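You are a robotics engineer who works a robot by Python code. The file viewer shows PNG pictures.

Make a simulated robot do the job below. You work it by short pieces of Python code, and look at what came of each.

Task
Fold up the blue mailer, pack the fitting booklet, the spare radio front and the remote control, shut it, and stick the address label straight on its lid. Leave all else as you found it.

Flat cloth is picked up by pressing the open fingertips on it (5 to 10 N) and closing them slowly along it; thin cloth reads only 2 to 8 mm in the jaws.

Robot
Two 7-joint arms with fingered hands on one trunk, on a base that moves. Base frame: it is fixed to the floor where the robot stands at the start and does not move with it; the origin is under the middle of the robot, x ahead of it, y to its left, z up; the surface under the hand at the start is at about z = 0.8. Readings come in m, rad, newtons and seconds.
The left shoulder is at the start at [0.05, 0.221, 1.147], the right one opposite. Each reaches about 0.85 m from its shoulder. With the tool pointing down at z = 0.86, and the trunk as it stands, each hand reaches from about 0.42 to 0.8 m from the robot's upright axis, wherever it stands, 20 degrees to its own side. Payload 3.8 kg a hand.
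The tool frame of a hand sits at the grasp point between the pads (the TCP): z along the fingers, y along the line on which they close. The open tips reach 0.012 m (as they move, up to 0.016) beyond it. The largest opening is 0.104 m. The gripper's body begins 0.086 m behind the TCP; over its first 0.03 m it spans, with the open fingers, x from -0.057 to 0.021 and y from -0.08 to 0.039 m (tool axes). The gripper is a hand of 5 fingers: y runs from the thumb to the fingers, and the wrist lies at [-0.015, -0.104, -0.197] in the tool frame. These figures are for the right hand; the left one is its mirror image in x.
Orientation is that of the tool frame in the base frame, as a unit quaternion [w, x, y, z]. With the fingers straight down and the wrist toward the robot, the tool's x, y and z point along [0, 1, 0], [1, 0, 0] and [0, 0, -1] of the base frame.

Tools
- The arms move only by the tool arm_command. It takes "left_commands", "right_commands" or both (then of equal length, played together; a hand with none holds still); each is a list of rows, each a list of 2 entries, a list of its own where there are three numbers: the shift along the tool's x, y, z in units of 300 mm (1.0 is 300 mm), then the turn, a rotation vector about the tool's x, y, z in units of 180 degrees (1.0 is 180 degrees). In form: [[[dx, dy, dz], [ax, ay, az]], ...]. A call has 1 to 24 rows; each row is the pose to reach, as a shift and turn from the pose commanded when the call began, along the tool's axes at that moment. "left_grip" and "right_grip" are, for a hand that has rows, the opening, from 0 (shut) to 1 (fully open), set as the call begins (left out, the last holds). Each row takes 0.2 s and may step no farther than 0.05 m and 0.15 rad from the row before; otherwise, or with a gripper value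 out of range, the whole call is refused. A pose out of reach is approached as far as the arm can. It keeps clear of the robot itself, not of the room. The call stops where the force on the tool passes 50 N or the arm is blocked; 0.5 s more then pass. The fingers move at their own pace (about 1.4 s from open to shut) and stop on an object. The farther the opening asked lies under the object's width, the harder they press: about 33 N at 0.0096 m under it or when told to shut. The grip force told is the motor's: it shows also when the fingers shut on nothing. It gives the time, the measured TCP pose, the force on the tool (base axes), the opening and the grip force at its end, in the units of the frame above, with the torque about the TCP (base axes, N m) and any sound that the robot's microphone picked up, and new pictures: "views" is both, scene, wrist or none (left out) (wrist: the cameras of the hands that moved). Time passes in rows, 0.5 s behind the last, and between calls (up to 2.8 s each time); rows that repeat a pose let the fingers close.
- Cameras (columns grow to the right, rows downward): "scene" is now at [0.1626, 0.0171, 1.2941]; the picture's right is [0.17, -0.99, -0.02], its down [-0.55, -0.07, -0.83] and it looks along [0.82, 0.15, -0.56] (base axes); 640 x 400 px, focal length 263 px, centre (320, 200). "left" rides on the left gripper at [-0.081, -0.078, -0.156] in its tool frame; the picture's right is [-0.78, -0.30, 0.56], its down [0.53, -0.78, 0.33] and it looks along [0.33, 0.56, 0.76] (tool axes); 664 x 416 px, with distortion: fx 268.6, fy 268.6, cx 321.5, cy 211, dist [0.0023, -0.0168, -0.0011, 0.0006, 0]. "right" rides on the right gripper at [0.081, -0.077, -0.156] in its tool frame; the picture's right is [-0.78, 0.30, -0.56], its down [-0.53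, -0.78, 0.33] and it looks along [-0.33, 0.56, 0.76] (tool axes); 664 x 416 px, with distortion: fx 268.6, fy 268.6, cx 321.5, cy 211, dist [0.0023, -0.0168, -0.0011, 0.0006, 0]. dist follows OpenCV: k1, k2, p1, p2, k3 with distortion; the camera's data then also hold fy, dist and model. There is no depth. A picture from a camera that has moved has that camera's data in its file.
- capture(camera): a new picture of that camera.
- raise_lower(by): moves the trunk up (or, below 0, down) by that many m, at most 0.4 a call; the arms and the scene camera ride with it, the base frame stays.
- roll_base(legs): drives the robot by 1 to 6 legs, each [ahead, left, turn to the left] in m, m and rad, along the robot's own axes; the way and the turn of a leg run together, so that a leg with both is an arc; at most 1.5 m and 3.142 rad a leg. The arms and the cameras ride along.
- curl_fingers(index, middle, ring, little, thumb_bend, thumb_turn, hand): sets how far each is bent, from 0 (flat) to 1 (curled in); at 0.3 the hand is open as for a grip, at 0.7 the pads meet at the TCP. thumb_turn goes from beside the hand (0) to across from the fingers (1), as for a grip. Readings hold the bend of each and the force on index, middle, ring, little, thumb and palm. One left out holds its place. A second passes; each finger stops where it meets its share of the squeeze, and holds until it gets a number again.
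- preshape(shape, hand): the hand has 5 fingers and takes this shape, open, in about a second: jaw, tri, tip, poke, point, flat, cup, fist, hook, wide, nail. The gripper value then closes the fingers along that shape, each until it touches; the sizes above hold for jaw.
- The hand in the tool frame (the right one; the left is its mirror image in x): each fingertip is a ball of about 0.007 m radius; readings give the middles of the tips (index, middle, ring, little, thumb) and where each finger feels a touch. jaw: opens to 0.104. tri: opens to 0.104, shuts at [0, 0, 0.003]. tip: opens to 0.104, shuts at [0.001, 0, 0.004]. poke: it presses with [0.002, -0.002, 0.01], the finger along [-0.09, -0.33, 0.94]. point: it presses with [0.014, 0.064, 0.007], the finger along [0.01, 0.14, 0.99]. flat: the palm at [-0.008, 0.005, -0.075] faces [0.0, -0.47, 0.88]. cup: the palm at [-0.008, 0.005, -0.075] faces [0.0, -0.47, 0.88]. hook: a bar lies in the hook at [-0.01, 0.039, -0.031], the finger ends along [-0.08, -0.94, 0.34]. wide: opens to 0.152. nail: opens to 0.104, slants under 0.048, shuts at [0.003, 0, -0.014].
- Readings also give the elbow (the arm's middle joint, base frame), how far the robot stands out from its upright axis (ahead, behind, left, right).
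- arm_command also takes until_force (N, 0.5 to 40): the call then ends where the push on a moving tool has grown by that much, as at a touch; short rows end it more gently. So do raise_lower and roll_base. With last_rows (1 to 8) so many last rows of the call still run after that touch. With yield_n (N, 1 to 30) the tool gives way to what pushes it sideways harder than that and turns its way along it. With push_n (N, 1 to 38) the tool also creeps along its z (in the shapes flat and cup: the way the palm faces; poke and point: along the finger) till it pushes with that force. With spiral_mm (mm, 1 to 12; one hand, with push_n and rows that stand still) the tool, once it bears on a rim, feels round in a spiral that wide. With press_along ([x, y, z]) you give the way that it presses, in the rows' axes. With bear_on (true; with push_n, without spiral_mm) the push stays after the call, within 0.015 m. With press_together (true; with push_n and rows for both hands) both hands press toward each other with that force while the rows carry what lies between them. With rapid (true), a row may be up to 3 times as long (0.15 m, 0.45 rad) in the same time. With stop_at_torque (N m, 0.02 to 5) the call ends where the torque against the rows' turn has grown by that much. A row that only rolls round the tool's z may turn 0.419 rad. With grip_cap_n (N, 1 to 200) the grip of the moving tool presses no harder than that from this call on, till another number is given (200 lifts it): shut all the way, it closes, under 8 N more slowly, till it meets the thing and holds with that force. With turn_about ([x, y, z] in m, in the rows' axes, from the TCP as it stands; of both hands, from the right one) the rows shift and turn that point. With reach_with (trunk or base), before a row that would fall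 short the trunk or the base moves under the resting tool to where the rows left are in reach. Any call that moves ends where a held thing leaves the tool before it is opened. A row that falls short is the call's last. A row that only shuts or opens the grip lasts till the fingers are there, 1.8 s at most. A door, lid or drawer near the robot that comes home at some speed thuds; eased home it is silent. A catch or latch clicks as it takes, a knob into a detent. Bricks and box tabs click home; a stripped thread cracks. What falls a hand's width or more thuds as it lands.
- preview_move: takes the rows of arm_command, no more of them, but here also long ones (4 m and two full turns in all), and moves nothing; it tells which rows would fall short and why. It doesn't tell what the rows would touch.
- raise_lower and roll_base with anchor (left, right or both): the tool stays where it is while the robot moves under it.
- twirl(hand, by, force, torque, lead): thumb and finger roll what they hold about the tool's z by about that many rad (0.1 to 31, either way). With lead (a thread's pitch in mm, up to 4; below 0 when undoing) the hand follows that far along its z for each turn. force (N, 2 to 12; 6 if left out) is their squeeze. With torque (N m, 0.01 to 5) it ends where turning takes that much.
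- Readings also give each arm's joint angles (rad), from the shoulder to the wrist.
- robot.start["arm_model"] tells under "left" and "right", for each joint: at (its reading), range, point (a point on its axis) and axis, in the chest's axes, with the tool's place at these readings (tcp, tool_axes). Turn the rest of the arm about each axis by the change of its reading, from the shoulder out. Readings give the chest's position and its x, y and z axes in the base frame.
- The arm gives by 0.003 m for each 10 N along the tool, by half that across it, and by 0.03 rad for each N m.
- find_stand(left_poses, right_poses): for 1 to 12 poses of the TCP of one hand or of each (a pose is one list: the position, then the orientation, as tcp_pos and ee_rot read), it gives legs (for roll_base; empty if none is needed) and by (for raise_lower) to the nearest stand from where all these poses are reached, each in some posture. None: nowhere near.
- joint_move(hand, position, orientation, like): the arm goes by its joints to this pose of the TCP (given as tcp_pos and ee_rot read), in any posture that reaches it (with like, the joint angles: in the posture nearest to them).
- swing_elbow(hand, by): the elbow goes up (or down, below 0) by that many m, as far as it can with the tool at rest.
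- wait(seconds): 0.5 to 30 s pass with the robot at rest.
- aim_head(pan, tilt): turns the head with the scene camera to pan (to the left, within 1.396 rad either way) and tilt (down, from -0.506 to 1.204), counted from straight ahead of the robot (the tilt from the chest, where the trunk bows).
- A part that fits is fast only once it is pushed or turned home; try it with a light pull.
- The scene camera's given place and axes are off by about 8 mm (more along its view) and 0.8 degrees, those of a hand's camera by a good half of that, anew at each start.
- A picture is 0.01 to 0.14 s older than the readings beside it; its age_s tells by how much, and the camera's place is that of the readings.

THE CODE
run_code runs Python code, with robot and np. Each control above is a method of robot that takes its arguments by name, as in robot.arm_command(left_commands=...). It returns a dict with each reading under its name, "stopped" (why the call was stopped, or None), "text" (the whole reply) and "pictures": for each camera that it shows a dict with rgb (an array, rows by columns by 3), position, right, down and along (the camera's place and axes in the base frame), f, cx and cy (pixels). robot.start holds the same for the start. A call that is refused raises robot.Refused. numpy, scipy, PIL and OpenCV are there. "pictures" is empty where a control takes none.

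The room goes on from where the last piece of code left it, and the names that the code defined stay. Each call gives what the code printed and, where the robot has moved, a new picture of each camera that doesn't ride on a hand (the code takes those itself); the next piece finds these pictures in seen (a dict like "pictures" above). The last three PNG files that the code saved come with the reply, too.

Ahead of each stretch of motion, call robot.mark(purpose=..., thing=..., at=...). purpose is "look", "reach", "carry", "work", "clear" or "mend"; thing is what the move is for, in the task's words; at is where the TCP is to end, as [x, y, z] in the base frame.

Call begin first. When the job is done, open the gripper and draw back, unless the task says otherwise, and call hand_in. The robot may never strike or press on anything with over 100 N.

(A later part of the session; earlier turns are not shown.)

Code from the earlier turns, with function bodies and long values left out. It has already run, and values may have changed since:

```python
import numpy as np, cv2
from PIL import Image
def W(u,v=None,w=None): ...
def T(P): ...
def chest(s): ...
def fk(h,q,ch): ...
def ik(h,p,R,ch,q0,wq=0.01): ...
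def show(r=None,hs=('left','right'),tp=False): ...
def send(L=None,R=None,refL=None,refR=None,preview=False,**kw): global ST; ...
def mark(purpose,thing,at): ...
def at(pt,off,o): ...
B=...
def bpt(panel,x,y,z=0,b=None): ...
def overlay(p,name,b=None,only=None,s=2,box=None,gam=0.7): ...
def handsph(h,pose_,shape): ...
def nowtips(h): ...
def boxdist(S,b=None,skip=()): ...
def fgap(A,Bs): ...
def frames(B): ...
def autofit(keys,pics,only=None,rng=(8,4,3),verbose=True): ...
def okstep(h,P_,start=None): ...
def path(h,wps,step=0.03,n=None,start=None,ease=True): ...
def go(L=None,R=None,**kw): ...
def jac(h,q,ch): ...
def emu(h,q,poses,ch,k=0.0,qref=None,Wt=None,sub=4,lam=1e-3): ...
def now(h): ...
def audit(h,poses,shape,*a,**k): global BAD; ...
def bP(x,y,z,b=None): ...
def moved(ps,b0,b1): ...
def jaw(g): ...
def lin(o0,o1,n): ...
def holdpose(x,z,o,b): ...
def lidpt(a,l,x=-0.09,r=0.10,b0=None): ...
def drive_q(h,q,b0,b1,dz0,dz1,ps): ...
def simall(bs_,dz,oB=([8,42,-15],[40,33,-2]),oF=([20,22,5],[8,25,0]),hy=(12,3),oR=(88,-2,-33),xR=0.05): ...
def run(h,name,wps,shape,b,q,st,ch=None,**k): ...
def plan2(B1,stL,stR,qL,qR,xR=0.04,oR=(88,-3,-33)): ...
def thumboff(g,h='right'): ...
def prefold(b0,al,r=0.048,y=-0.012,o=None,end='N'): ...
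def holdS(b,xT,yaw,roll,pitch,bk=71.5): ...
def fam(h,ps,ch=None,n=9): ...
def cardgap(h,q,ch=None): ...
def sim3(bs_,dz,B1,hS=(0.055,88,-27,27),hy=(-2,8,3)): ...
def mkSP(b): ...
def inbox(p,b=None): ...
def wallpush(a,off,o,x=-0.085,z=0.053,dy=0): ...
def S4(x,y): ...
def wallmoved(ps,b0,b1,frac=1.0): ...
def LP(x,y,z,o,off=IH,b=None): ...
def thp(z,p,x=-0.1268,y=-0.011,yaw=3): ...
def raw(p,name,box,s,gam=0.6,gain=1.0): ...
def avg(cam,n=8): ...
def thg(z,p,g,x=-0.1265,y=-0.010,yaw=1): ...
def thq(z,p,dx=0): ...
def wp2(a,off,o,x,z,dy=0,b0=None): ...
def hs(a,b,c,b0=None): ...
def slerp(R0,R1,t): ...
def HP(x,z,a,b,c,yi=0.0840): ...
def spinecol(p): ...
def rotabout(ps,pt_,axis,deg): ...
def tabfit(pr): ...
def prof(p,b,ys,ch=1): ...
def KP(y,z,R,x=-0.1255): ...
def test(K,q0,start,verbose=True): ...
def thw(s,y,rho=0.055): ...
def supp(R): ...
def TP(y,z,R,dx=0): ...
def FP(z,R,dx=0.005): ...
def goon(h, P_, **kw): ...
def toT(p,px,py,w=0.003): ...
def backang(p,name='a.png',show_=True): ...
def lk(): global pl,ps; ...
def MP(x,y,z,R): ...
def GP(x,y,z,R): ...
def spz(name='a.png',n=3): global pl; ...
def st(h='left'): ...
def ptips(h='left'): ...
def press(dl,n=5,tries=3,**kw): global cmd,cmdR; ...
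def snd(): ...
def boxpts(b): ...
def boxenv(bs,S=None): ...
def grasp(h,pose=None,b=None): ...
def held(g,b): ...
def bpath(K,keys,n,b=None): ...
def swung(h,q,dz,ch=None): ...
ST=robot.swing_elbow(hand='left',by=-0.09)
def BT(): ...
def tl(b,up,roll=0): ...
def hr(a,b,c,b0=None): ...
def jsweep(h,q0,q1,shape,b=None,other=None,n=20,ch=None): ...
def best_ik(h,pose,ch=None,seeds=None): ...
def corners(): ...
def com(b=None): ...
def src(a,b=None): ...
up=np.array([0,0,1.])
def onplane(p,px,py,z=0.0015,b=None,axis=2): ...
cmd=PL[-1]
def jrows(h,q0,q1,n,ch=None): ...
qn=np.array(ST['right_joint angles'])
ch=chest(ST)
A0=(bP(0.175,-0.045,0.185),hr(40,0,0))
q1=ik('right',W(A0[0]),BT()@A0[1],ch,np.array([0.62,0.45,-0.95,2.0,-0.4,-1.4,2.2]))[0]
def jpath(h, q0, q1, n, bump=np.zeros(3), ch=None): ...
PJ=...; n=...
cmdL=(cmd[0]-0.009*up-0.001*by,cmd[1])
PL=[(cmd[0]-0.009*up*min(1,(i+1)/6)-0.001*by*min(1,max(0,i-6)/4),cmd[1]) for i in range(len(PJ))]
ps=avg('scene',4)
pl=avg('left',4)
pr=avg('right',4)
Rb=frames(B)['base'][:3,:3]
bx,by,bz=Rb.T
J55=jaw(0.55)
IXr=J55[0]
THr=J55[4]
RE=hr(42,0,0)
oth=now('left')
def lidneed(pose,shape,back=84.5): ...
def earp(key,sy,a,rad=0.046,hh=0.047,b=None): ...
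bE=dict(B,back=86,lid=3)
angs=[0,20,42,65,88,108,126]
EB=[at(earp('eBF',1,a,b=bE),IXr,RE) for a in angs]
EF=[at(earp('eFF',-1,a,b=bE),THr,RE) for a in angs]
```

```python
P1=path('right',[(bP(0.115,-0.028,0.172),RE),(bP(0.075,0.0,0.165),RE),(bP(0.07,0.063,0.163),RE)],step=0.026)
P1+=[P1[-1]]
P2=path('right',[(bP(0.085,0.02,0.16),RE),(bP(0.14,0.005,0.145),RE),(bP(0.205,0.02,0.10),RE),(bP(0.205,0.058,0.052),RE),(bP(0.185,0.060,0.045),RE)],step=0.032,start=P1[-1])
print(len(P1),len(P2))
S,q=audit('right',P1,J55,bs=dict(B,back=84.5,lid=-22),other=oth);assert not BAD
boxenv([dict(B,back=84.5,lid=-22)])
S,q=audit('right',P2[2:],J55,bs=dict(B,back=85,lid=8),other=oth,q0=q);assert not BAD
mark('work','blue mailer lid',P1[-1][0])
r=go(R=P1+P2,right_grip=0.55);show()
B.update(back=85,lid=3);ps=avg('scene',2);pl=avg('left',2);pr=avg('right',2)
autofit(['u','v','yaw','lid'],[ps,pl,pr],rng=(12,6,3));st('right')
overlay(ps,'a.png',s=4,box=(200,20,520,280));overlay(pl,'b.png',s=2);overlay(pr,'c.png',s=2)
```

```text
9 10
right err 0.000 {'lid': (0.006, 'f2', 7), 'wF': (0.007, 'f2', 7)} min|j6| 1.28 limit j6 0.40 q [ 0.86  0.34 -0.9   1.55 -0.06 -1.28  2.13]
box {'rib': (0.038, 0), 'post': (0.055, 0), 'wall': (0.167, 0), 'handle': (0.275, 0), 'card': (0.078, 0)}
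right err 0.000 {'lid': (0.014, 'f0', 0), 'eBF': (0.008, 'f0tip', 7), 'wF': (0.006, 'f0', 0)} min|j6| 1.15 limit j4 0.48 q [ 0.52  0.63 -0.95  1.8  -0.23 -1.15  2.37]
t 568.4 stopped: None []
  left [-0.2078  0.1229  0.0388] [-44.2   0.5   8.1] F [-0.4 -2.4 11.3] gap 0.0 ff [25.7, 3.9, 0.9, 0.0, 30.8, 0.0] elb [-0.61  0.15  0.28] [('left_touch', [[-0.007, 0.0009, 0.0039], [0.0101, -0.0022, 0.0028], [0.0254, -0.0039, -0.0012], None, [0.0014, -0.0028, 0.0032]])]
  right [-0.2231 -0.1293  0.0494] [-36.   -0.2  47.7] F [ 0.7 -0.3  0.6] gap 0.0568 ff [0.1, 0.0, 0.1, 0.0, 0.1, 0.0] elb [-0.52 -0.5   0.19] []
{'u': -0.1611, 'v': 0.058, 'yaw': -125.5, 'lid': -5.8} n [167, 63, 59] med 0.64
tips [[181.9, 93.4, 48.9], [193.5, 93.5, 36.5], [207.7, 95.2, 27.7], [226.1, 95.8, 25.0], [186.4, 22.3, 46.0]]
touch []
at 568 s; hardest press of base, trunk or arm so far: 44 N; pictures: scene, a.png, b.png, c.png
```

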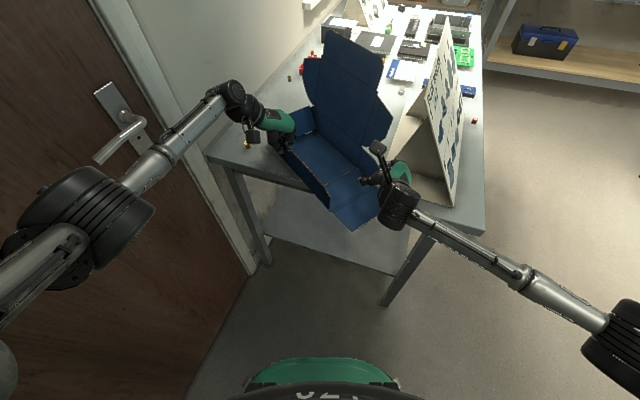

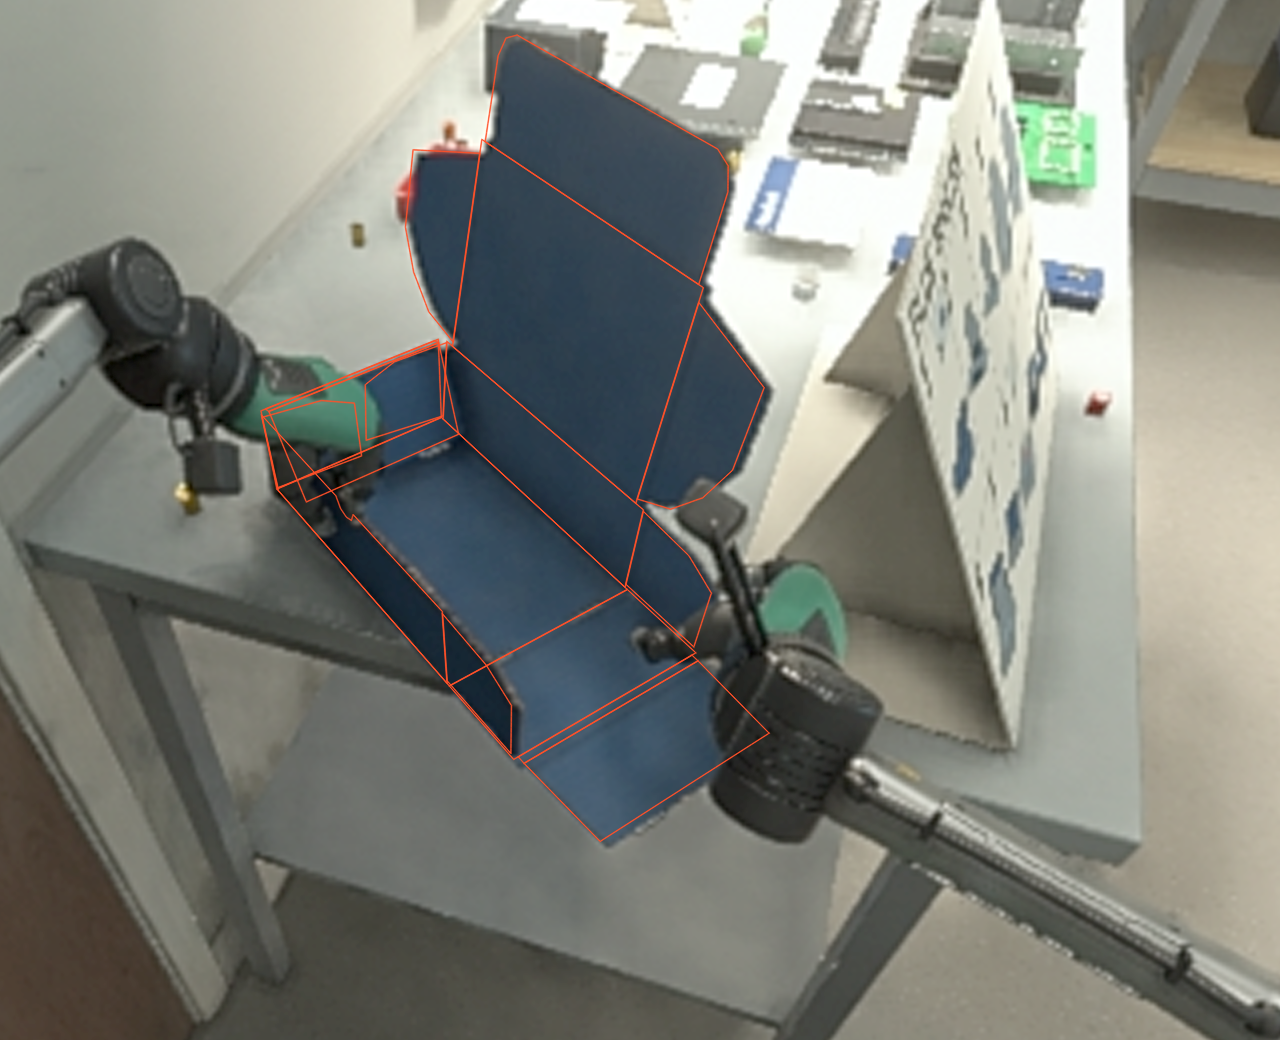

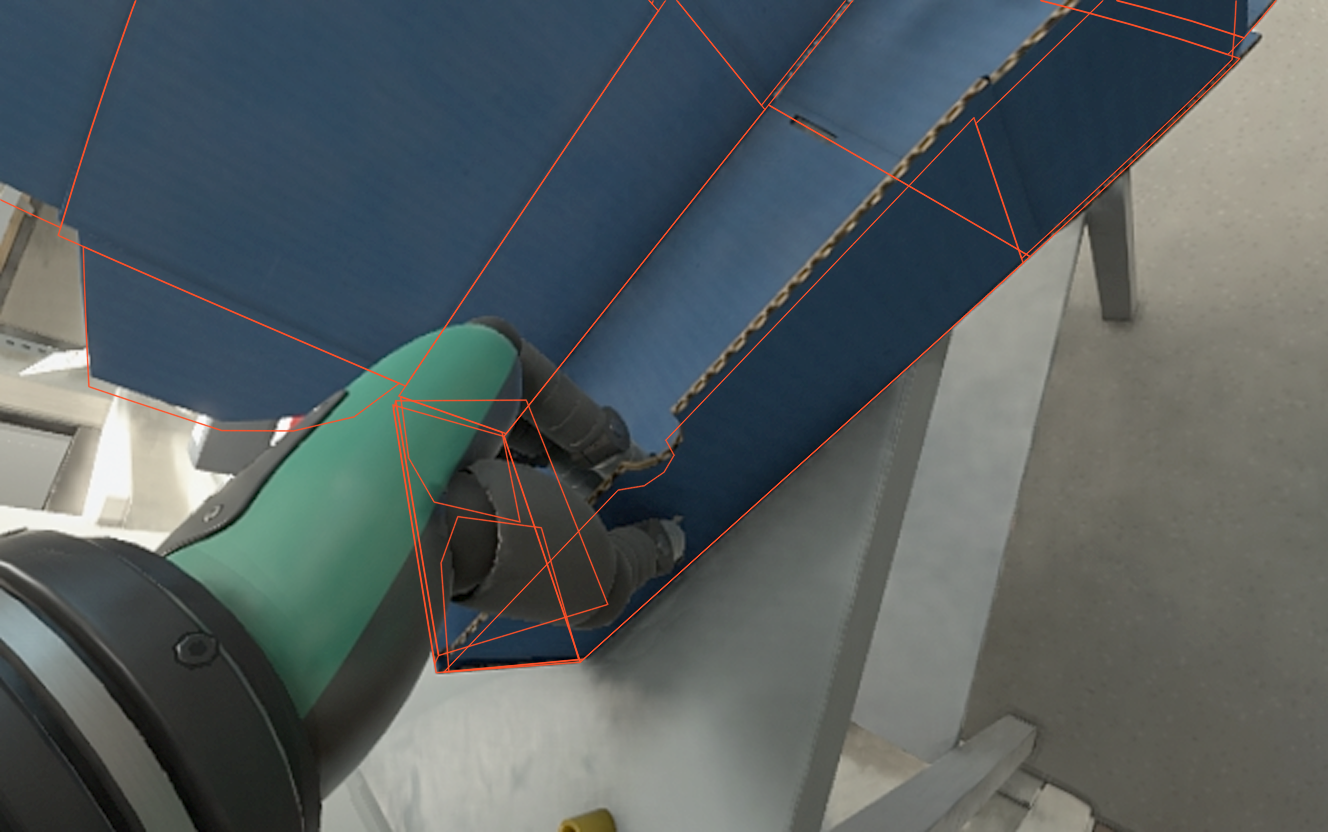

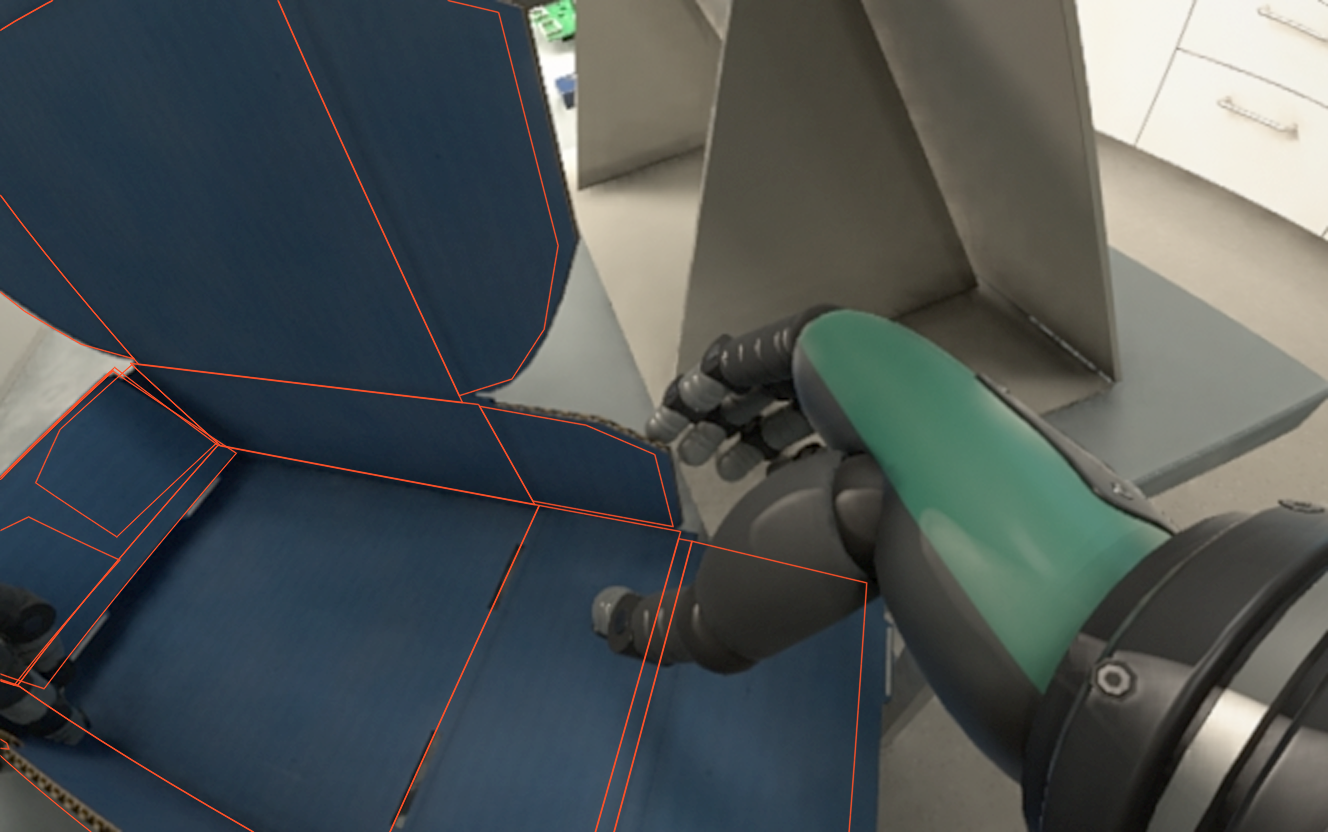

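```python
B.update(u=-0.1632,v=0.0545,yaw=-125.4,back=83,lid=-3.5);Rb=frames(B)['base'][:3,:3];bx,by,bz=Rb.T
J55=nowtips('right');IXr=J55[0];THr=J55[4];oth=now('left')
bE=dict(B,back=86)
EB=[at(earp('eBF',1,a,b=dict(B,back=bk)),IXr,RE) for a,bk in [(0,82),(20,86),(42,88),(65,88),(88,87),(108,85),(120,84)]]
P1=path('right',[(EB[0][0]+0.003*by,RE)]+EB[1:],n=9);P1+=[P1[-1]]
P2=path('right',[(bP(0.13,-0.002,0.05),RE),(bP(0.185,-0.012,0.052),RE),(bP(0.208,-0.04,0.05),RE),(bP(0.19,-0.055,0.047),RE)],step=0.026,start=P1[-1])
print(len(P1),len(P2))
S,q=audit('right',P1,J55,bs=bE,other=oth,skip=('eBF',));assert not BAD
S,q=audit('right',P2,J55,bs=dict(bE,eBF=120),other=oth,q0=q);assert not BAD
mark('work','blue mailer ear',P1[-1][0])
r=go(R=P1+P2);show()
B.update(eBF=80);ps=avg('scene',2);pl=avg('left',2);pr=avg('right',2)
autofit(['u','v','yaw','lid'],[ps,pl,pr],rng=(5,3));st('right')
overlay(ps,'a.png',s=4,box=(200,20,520,280));overlay(pl,'b.png',s=2);overlay(pr,'c.png',s=2)
```

```text
10 7
right err 0.000 {'eFF': (0.011, 'thenar', 6)} min|j6| 1.15 limit j7 0.63 q [ 0.65  0.33 -1.02  1.57 -0.3  -1.22  2.35]
right err 0.000 {'eFF': (0.006, 'thumbtip', 6), 'eBF': (0.012, 'f0tip', 0)} min|j6| 1.24 limit j4 0.56 q [ 0.46  0.46 -1.08  1.91 -0.42 -1.39  2.41]
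t 572.2 stopped: None []
  left [-0.2078  0.1237  0.0386] [-44.2   0.5   8.1] F [-0.9 -0.7 11.4] gap 0.0 ff [24.5, 4.5, 1.0, 0.0, 30.9, 0.0] elb [-0.62  0.15  0.28] [('left_touch', [[-0.0077, 0.0005, 0.0039], [0.0102, -0.0016, 0.004], [0.0258, -0.004, -0.0001], None, [0.0012, -0.0029, 0.0026]])]
  right [-0.32   -0.0689  0.0464] [-35.1   0.1  47.8] F [ 0.2 -1.1 -0.9] gap 0.0567 ff [0.0, 0.1, 0.0, 0.1, 0.0, 0.0] elb [-0.55 -0.46  0.16] []
{'u': -0.1645, 'v': 0.0559, 'yaw': -126.1, 'lid': 1.3} n [170, 64, 143] med 0.67
tips [[184.9, -16.9, 46.6], [196.6, -16.8, 33.6], [210.8, -14.8, 24.8], [229.1, -13.8, 22.1], [191.1, -88.3, 42.9]]
touch []
at 572 s; hardest press of base, trunk or arm so far: 44 N; pictures: scene, a.png, b.png, c.png
```

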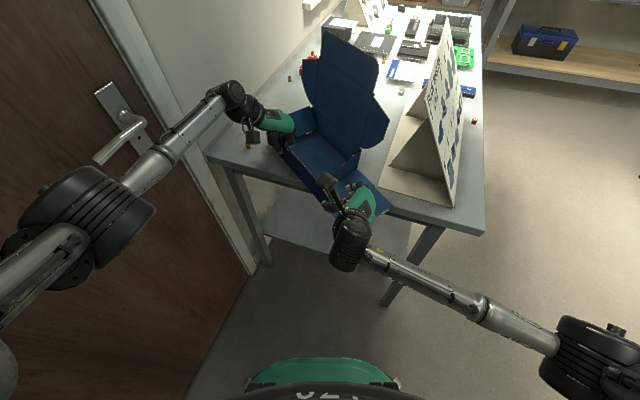

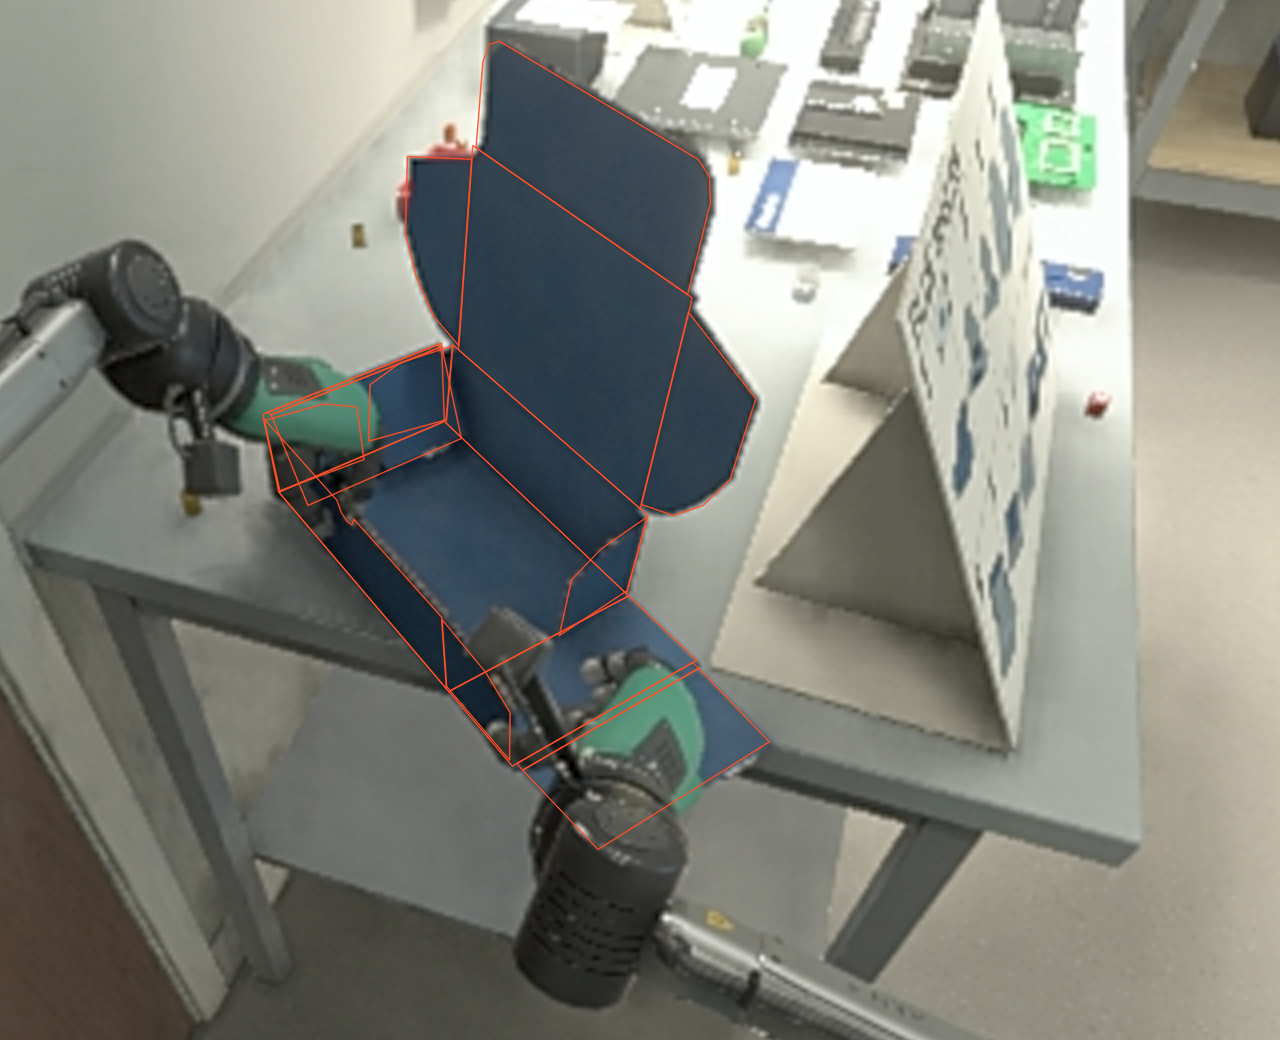

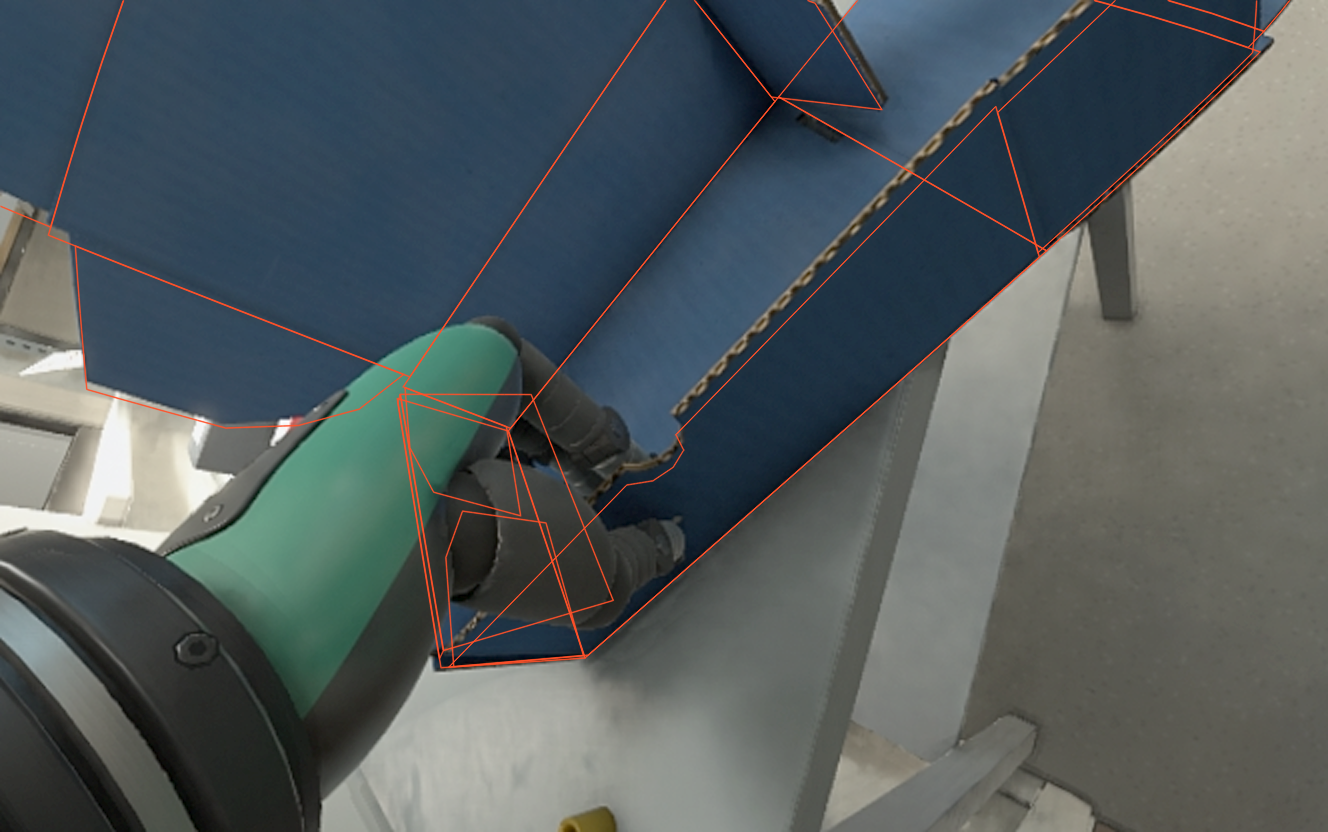

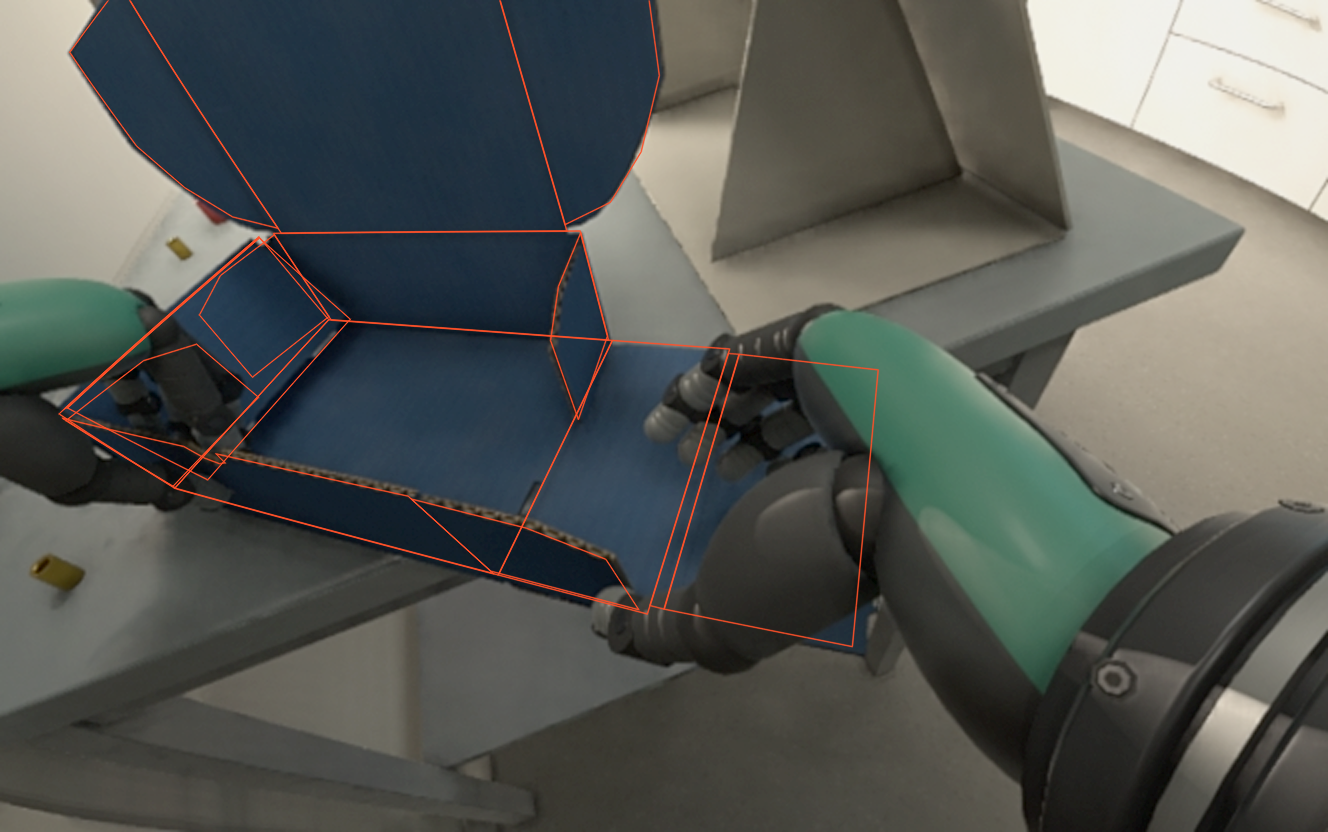

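```python
B.update(u=-0.1640,v=0.0550,yaw=-125.8,back=86,lid=-1.8,front=91,eBF=79);Rb=frames(B)['base'][:3,:3];bx,by,bz=Rb.T;RE=hr(42,0,0)
EF=[at(earp('eFF',-1,a),THr,RE) for a in [0,20,42,65,88,106]]
EF[4]=(EF[4][0]-0.003*by,RE);EF[5]=(EF[5][0]-0.005*by,RE);EF.append((bP(0.1,0.0,0.049),RE))
PA=path('right',[(EF[0][0]-0.003*by,RE)]+EF[1:],n=9)
S,q=audit('right',PA,J55,bs=dict(B,eBF=130),other=oth,skip=('eFF',));assert not BAD
J28=jaw(0.28);RU=hr(24,0,-88);FT=J28[1]
PB=path('right',[(bP(0.15,0,0.052),hr(42,0,-4)),(bP(0.22,-0.01,0.056),hr(38,0,-30)),(bP(0.285,-0.025,0.035),hr(30,0,-62)),(bP(0.31,-0.03,-0.02),hr(25,0,-84)),at(bP(0.275,-0.02,-0.072),FT,RU),at(bP(0.225,-0.02,-0.07),FT,RU)],start=PA[-1])
print(len(PB));S,q2=audit('right',PB[2:],J28,bs=dict(B,eBF=90,eFF=90),other=oth,q0=q,lim=0.02)
print(np.round(emu('right',q,PB,chest(ST))[::2],2))
for c,r_,n in handsph('right',PB[-1],J28):
    if n.startswith('f1') or n in('mcp','wrist','cam'): print(n,(inbox(c)*1000).round(),r_)
```

```text
right err 0.000 {'front': (0.013, 'thumb', 8), 'eBF': (0.003, 'f0tip', 8)} min|j6| 1.22 limit j7 0.60 q [ 0.65  0.3  -1.01  1.54 -0.31 -1.22  2.35]
21
right err 0.000 {} min|j6| 0.95 limit j7 0.00 q [ 0.51  0.51 -1.51  0.98 -2.07 -1.15  3.  ]
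[[ 0.61  0.37 -1.02  1.63 -0.32 -1.23  2.35]
 [ 0.53  0.54 -1.06  1.83 -0.41 -1.21  2.35]
 [ 0.48  0.68 -1.12  1.93 -0.57 -1.12  2.36]
 [ 0.44  0.8  -1.18  1.98 -0.76 -1.03  2.41]
 [ 0.4   0.88 -1.23  1.99 -1.02 -0.98  2.5 ]
 [ 0.38  0.94 -1.29  1.94 -1.3  -0.95  2.61]
 [ 0.38  0.97 -1.36  1.86 -1.57 -0.97  2.72]
 [ 0.4   0.95 -1.42  1.72 -1.81 -1.03  2.79]
 [ 0.42  0.85 -1.48  1.47 -1.99 -1.11  2.87]
 [ 0.45  0.62 -1.52  1.1  -2.08 -1.2   2.98]
 [ 0.51  0.51 -1.51  0.98 -2.07 -1.15  3.  ]]
mcp [295. -43. -26.] 0.012
f1 [283. -22. -29.] 0.009
f1 [269. -21. -33.] 0.009
f1 [255. -21. -37.] 0.009
f1 [245. -21. -45.] 0.008
f1 [235. -20. -53.] 0.008
f1tip [230. -20. -61.] 0.007
f1tip [225. -20. -70.] 0.007
mcp [297. -23. -26.] 0.012
mcp [300.  -4. -27.] 0.012
mcp [307.  14. -29.] 0.012
cam [ 418. -116.  -94.] 0.028
cam [427. -85. -95.] 0.015
wrist [ 460.  -20. -103.] 0.05
at 572 s; hardest press of base, trunk or arm so far: 44 N; pictures: none, as the robot has not moved
```

```python
ch=chest(ST);qE=q.copy()
def hookz(R_,shape,xt,y=-0.02):
    # tip height at which the hand just stays under the flat flap
    ft=shape[1]
    for z in np.arange(0,-0.12,-0.002):
        S=handsph('right',at(bP(xt,y,z),ft,R_),shape);C=np.array([inbox(s[0]) for s in S]);r_=np.array([s[1] for s in S])
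        d=np.hypot(np.maximum(0,C[:,0]-0.268),np.minimum(0,C[:,2]+0.006))-r_
        if d.min()>0: return z
for g in (0.28,0.6,1.0):
  for a,b_,c in [(24,0,-88),(32,0,-88),(40,0,-88),(32,12,-88),(32,0,-70)]:
    R_=hr(a,b_,c);sh=jaw(g);z=hookz(R_,sh,0.238);pe=at(bP(0.238,-0.02,z),sh[1],R_)
    P_=path('right',[(bP(0.2,-0.01,0.056),hr(40,0,-30)),(bP(0.3,-0.025,0.02),hr(a,b_,c*0.85)),pe],start=PA[-1])
    qq=emu('right',qE,P_,ch,sub=2)[-1];print(g,a,b_,c,round(z,3),qq.round(2))
```

```text
0.28 24 0 -88 -0.052 [ 0.51  0.61 -1.51  1.14 -2.04 -1.12  2.95]
0.28 32 0 -88 -0.058 [ 0.52  0.7  -1.51  1.31 -1.95 -0.94  2.85]
0.28 40 0 -88 -0.064 [ 0.53  0.77 -1.49  1.44 -1.83 -0.76  2.74]
0.28 32 12 -88 -0.06 [ 0.47  0.64 -1.49  1.35 -1.7  -1.04  2.59]
0.28 32 0 -70 -0.064 [ 0.44  0.65 -1.45  1.35 -1.74 -0.97  2.88]
0.6 24 0 -88 -0.046 [ 0.5   0.59 -1.52  1.1  -2.05 -1.15  2.97]
0.6 32 0 -88 -0.05 [ 0.51  0.7  -1.51  1.29 -1.97 -0.96  2.86]
0.6 40 0 -88 -0.054 [ 0.52  0.79 -1.49  1.45 -1.84 -0.78  2.74]
0.6 32 12 -88 -0.05 [ 0.45  0.64 -1.5   1.35 -1.71 -1.05  2.59]
0.6 32 0 -70 -0.056 [ 0.43  0.65 -1.45  1.35 -1.75 -0.99  2.88]
1.0 24 0 -88 -0.03 [ 0.48  0.6  -1.52  1.11 -2.06 -1.16  2.96]
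1.0 32 0 -88 -0.034 [ 0.49  0.72 -1.52  1.31 -1.97 -0.98  2.86]
1.0 40 0 -88 -0.044 [ 0.5   0.8  -1.5   1.45 -1.86 -0.81  2.75]
1.0 32 12 -88 -0.04 [ 0.44  0.64 -1.51  1.34 -1.73 -1.08  2.6 ]
1.0 32 0 -70 -0.044 [ 0.41  0.66 -1.46  1.35 -1.76 -1.02  2.87]
at 572 s; hardest press of base, trunk or arm so far: 44 N; pictures: none, as the robot has not moved
```

```python
from scipy.optimize import minimize
LW,LS,LF=0.0705,0.0068,0.0716
def chain2(a):
    p=[np.array([0.117,0.])];t=0
    for L,x in zip((LW,LS,LF),a):
        t+=np.radians(x);p.append(p[-1]+L*np.array([np.cos(t),np.sin(t)]))
    return np.array(p)
def sim2(poses,shapes,a0=(0,0,0),rest=(0,0,0),sub=3,start=None,yld=38,draw=None):
    a=np.array(a0,float);r=np.array(rest,float);out=[];prevC=None
    for i,(ps_,sh) in enumerate(zip(poses,shapes)):
        S=[s for s in handsph('right',ps_,sh) if s[2] not in('wrist','cam','cuff')];C=np.array([inbox(s[0]) for s in S])[:,[0,2]];rr=np.array([s[1] for s in S])+0.0015
        for s_ in range(1,sub+1):
            Cc=C if prevC is None else prevC+(C-prevC)*s_/sub
            def pen(x):
                p=chain2(x);D=[]
                for j in range(3):
                    d=p[j+1]-p[j];t=np.clip((Cc-p[j])@d/(d@d),0,1);v=Cc-p[j]-t[:,None]*d;D.append(np.linalg.norm(v,axis=1)*np.where((t>0)&(t<1)&(d[0]*v[:,1]-d[1]*v[:,0]>0)&(np.linalg.norm(v,axis=1)<0.012),-1,1))
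                D=np.array(D);j=abs(D).argmin(0);return np.maximum(0,rr-D[j,np.arange(len(j))])
            ap=a.copy()
            def E(x):
                e=x-r;el=np.where(abs(e)<yld,0.5*e*e,yld*abs(e)-0.5*yld*yld)
                return el.sum()+7*np.sqrt((x-ap)**2+0.3).sum()+3e8*(pen(x)**2).sum()+100*max(0,x[0]-90.5)**2+100*max(0,x[1]+x[2]-180)**2
            a=minimize(E,a,method='Nelder-Mead',options=dict(xatol=0.1,fatol=0.1,initial_simplex=a+np.vstack([np.zeros(3),2*np.eye(3)]))).x
            e=a-r;r+=np.sign(e)*np.maximum(0,abs(e)-yld)
        prevC=C;pe=pen(a);out.append((a.copy(),C,rr,[S[k][2] for k in np.nonzero(pe>1e-6)[0]],pe.max()))
    if draw:
        W_=330;im=np.full((W_*((len(out)+3)//4),W_*4,3),255,np.uint8)
        for i,(x,C,rr,n,pm) in enumerate(out):
            f=lambda p:(int((i%4)*W_+(p[0]-0.02)*1100),int((i//4)*W_+W_-90-p[1]*1100))
            for c,r_ in zip(C,rr): cv2.circle(im,f(c),int((r_-0.0015)*1100),(120,120,120),1)
            p=np.vstack([[0.02,0],chain2(x)])
            for j in range(4): cv2.line(im,f(p[j]),f(p[j+1]),(0,0,255),2)
            cv2.line(im,f((0.1145,0.003)),f((0.1145,0.067)),(0,160,0),1)
            cv2.putText(im,'%d: %d %d %d'%(i,*x),((i%4)*W_+5,(i//4)*W_+15),0,0.5,(0,0,0))
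        Image.fromarray(im).save(draw)
    for i,(x,C,rr,n,pm) in enumerate(out): print(i,x.round(),set(n),round(pm*1000,1),chain2(x)[-1].round(3))
    return out,r
FT=J28[1];TH28=J28[4]
K=[(30,8,0.232,-0.06),(30,8,0.226,-0.03),(29,7,0.214,0.0),(28,6,0.196,0.03),(26,4,0.172,0.058),(25,2,0.146,0.079),(25,0,0.122,0.09),(27,0,0.104,0.091),(31,0,0.1015,0.080),(33,0,0.101,0.071)]
PU=[at(bP(x,-0.02,z),FT,hr(a,b_,-88)) for a,b_,x,z in K]
PU=path('right',PU[1:],n=16,start=PU[0])
o,rs=sim2(PU,[J28]*len(PU),draw='a.png')
```

```text
0 [1. 0. 0.] {'f0'} 0.0 [0.266 0.003]
1 [6. 2. 1.] {'f0'} 0.0 [0.265 0.019]
2 [10.  3.  3.] {'f0'} 0.0 [0.262 0.035]
3 [16.  6.  4.] {'f0'} 0.0 [0.255 0.054]
4 [20. 11.  8.] {'f0'} 0.0 [0.245 0.072]
5 [27. 11.  9.] {'f0'} 0.0 [0.234 0.088]
6 [36. 11.  8.] {'f0'} 0.0 [0.22  0.105]
7 [45. 11.  9.] {'f0'} 0.1 [0.201 0.12 ]
8 [55. 10.  7.] {'f0tip'} 0.1 [0.184 0.131]
9 [65.  9.  5.] {'f0tip'} 0.0 [0.162 0.141]
10 [75.  8.  4.] {'f0tip'} 0.1 [0.138 0.147]
11 [85.  8.  4.] {'f0tip'} 0.0 [0.113 0.148]
12 [91. 24. 12.] {'f1tip'} 0.2 [0.07  0.134]
13 [92. 36. 23.] {'thumbtip', 'f1tip'} 0.3 [0.048 0.111]
14 [91. 74. 23.] {'thumbtip', 'f1tip'} 0.4 [0.038 0.062]
15 [ 90. 114.  15.] {'thumbtip', 'f2tip'} 0.7 [0.055 0.022]
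at 572 s; hardest press of base, trunk or arm so far: 44 N; pictures: a.png
```

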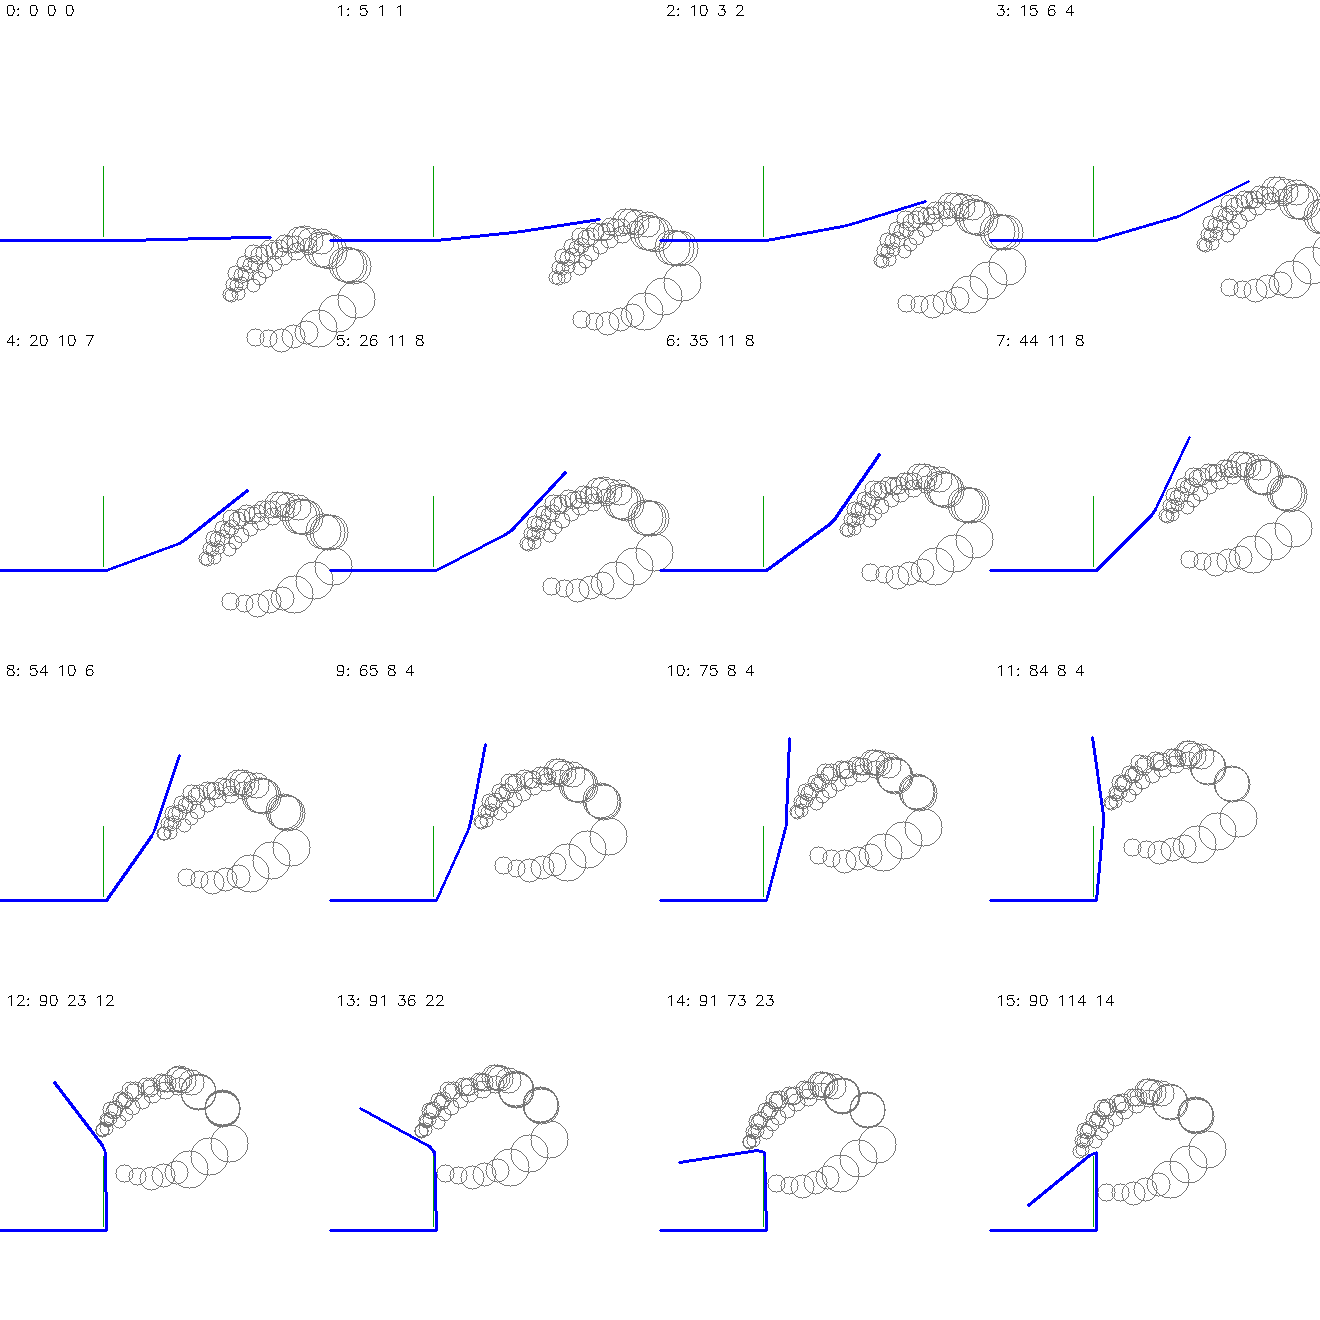

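```python
PU0=at(bP(0.232,-0.02,-0.062),FT,hr(30,8,-88))
PB=path('right',[(bP(0.15,0,0.052),hr(42,0,-5)),(bP(0.22,-0.008,0.054),hr(39,3,-32)),(bP(0.285,-0.02,0.03),hr(34,6,-62)),(bP(0.305,-0.025,-0.025),hr(31,8,-82)),at(bP(0.268,-0.02,-0.062),FT,hr(30,8,-88)),PU0],start=PA[-1])
print(len(PB));S,q2=audit('right',PB[2:],J28,bs=dict(B,eBF=90,eFF=90),other=oth,q0=qE,lim=0.02);assert not BAD
S,q3=audit('right',PU,J28,bs=dict(B,eBF=90,eFF=90,sF=90,s1F=60,s2F=30),other=oth,q0=q2,lim=0.02,skip=('sF','s1F','s2F'))
mark('work','blue mailer ear',PA[-1][0])
r=go(R=PA);show();st('right')
r=send(R=PB,preview=True)
```

```text
19
right err 0.000 {'s2F': (0.009, 'f0', 16)} min|j6| 1.01 limit j7 0.29 q [ 0.48  0.62 -1.49  1.27 -1.82 -1.03  2.71]
right err 0.000 {'eFF': (0.001, 'thumbtip', 13), 'eBF': (0.013, 'f3tip', 15)} min|j6| 0.57 limit j7 0.32 q [ 0.75  0.63 -1.37  1.49 -1.6  -0.57  2.55]
t 574.5 stopped: None []
  left [-0.2077  0.1237  0.0385] [-44.2   0.5   8.1] F [-1.4 -0.2 10.4] gap 0.0 ff [24.4, 4.6, 1.4, 0.0, 31.4, 0.0] elb [-0.62  0.15  0.28] [('left_touch', [[-0.0076, 0.0014, 0.0046], [0.0102, -0.002, 0.0037], [0.0271, -0.004, 0.0003], None, [0.0005, -0.003, 0.0015]])]
  right [-0.2219 -0.0271  0.0535] [-35.7   0.   47.9] F [-0.8 -1.6 -0.3] gap 0.054 ff [1.2, 0.0, 0.1, 0.1, 1.2, 0.0] elb [-0.51 -0.4   0.18] [('right_touch', [[0.0105, 0.0377, 0.0117], None, None, None, [0.0029, -0.0372, 0.0122]])]
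tips [[93.7, 36.8, 53.9], [105.1, 36.2, 40.7], [119.3, 38.0, 31.8], [137.6, 38.7, 29.1], [98.3, -31.9, 48.8]]
touch [[84.7, 38.7, 52.0], None, None, None, [89.5, -36.1, 46.0]]
every row is in reach
right fingertips at the last pose, as now bent (base frame): [[0.365, 0.075, 0.749], [0.369, 0.059, 0.749], [0.371, 0.041, 0.751], [0.365, 0.025, 0.758], [0.332, 0.062, 0.69]]
at 574 s; hardest press of base, trunk or arm so far: 44 N; pictures: scene
```

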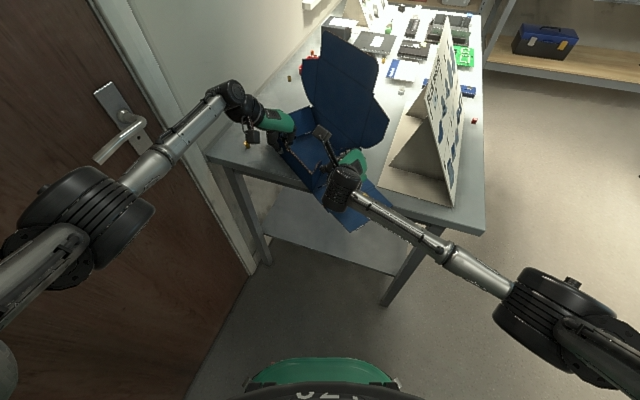

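```python
tgL=(cmdL[0]-0.0025*by-0.001*up,cmdL[1])
PL=[(cmdL[0]+(tgL[0]-cmdL[0])*min(1,(i+1)/6),cmdL[1]) for i in range(len(PB))]
mark('reach','blue mailer side wall',PB[-1][0])
r=send(L=PL,R=PB,refL=cmdL,right_grip=0.28);cmdL=tgL;show();print(np.round(ST['right_joint angles'],2))
B.update(eBF=90,eFF=88,front=89);ps=avg('scene',2);pl=avg('left',2);pr=avg('right',2)
autofit(['u','v','yaw','lid'],[ps,pl,pr],rng=(5,3));st('right')
overlay(ps,'a.png',s=6,box=(240,60,440,260));overlay(pl,'b.png',s=2);overlay(pr,'c.png',s=2)
```

```text
t 575.7 stopped: stopped in row 4 (right hand): the held thing left the tool; the commanded pose is now the measured one []
  left [-0.2067  0.1247  0.0385] [-44.1   0.6   8.2] F [1.  0.6 2.9] gap 0.0 ff [23.2, 5.2, 1.9, 0.1, 29.3, 0.0] elb [-0.62  0.15  0.28] [('left_touch', [[-0.0074, 0.0009, 0.0042], [0.0098, -0.0011, 0.0043], [0.0275, -0.0032, -0.0005], None, [0.0011, -0.0031, 0.0023]])]
  right [-0.2518 -0.0669  0.0511] [-26.6   7.   48.1] F [ 0.2 -0.3 -0.6] gap 0.0199 ff [0.0, 0.1, 0.0, 0.0, 0.0, 0.0] elb [-0.52 -0.46  0.17] []
[ 0.55  0.48 -1.04  1.76 -0.38 -1.22  2.34]
{'u': -0.1639, 'v': 0.0543, 'yaw': -127.7, 'lid': -1.9} n [155, 56, 94] med 0.57
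tips [[144.6, 13.2, 52.9], [155.3, 19.6, 41.8], [166.3, 30.1, 29.8], [183.5, 35.6, 28.1], [151.5, 4.5, 52.3]]
touch []
at 576 s; hardest press of base, trunk or arm so far: 44 N; pictures: scene, a.png, b.png, c.png
```

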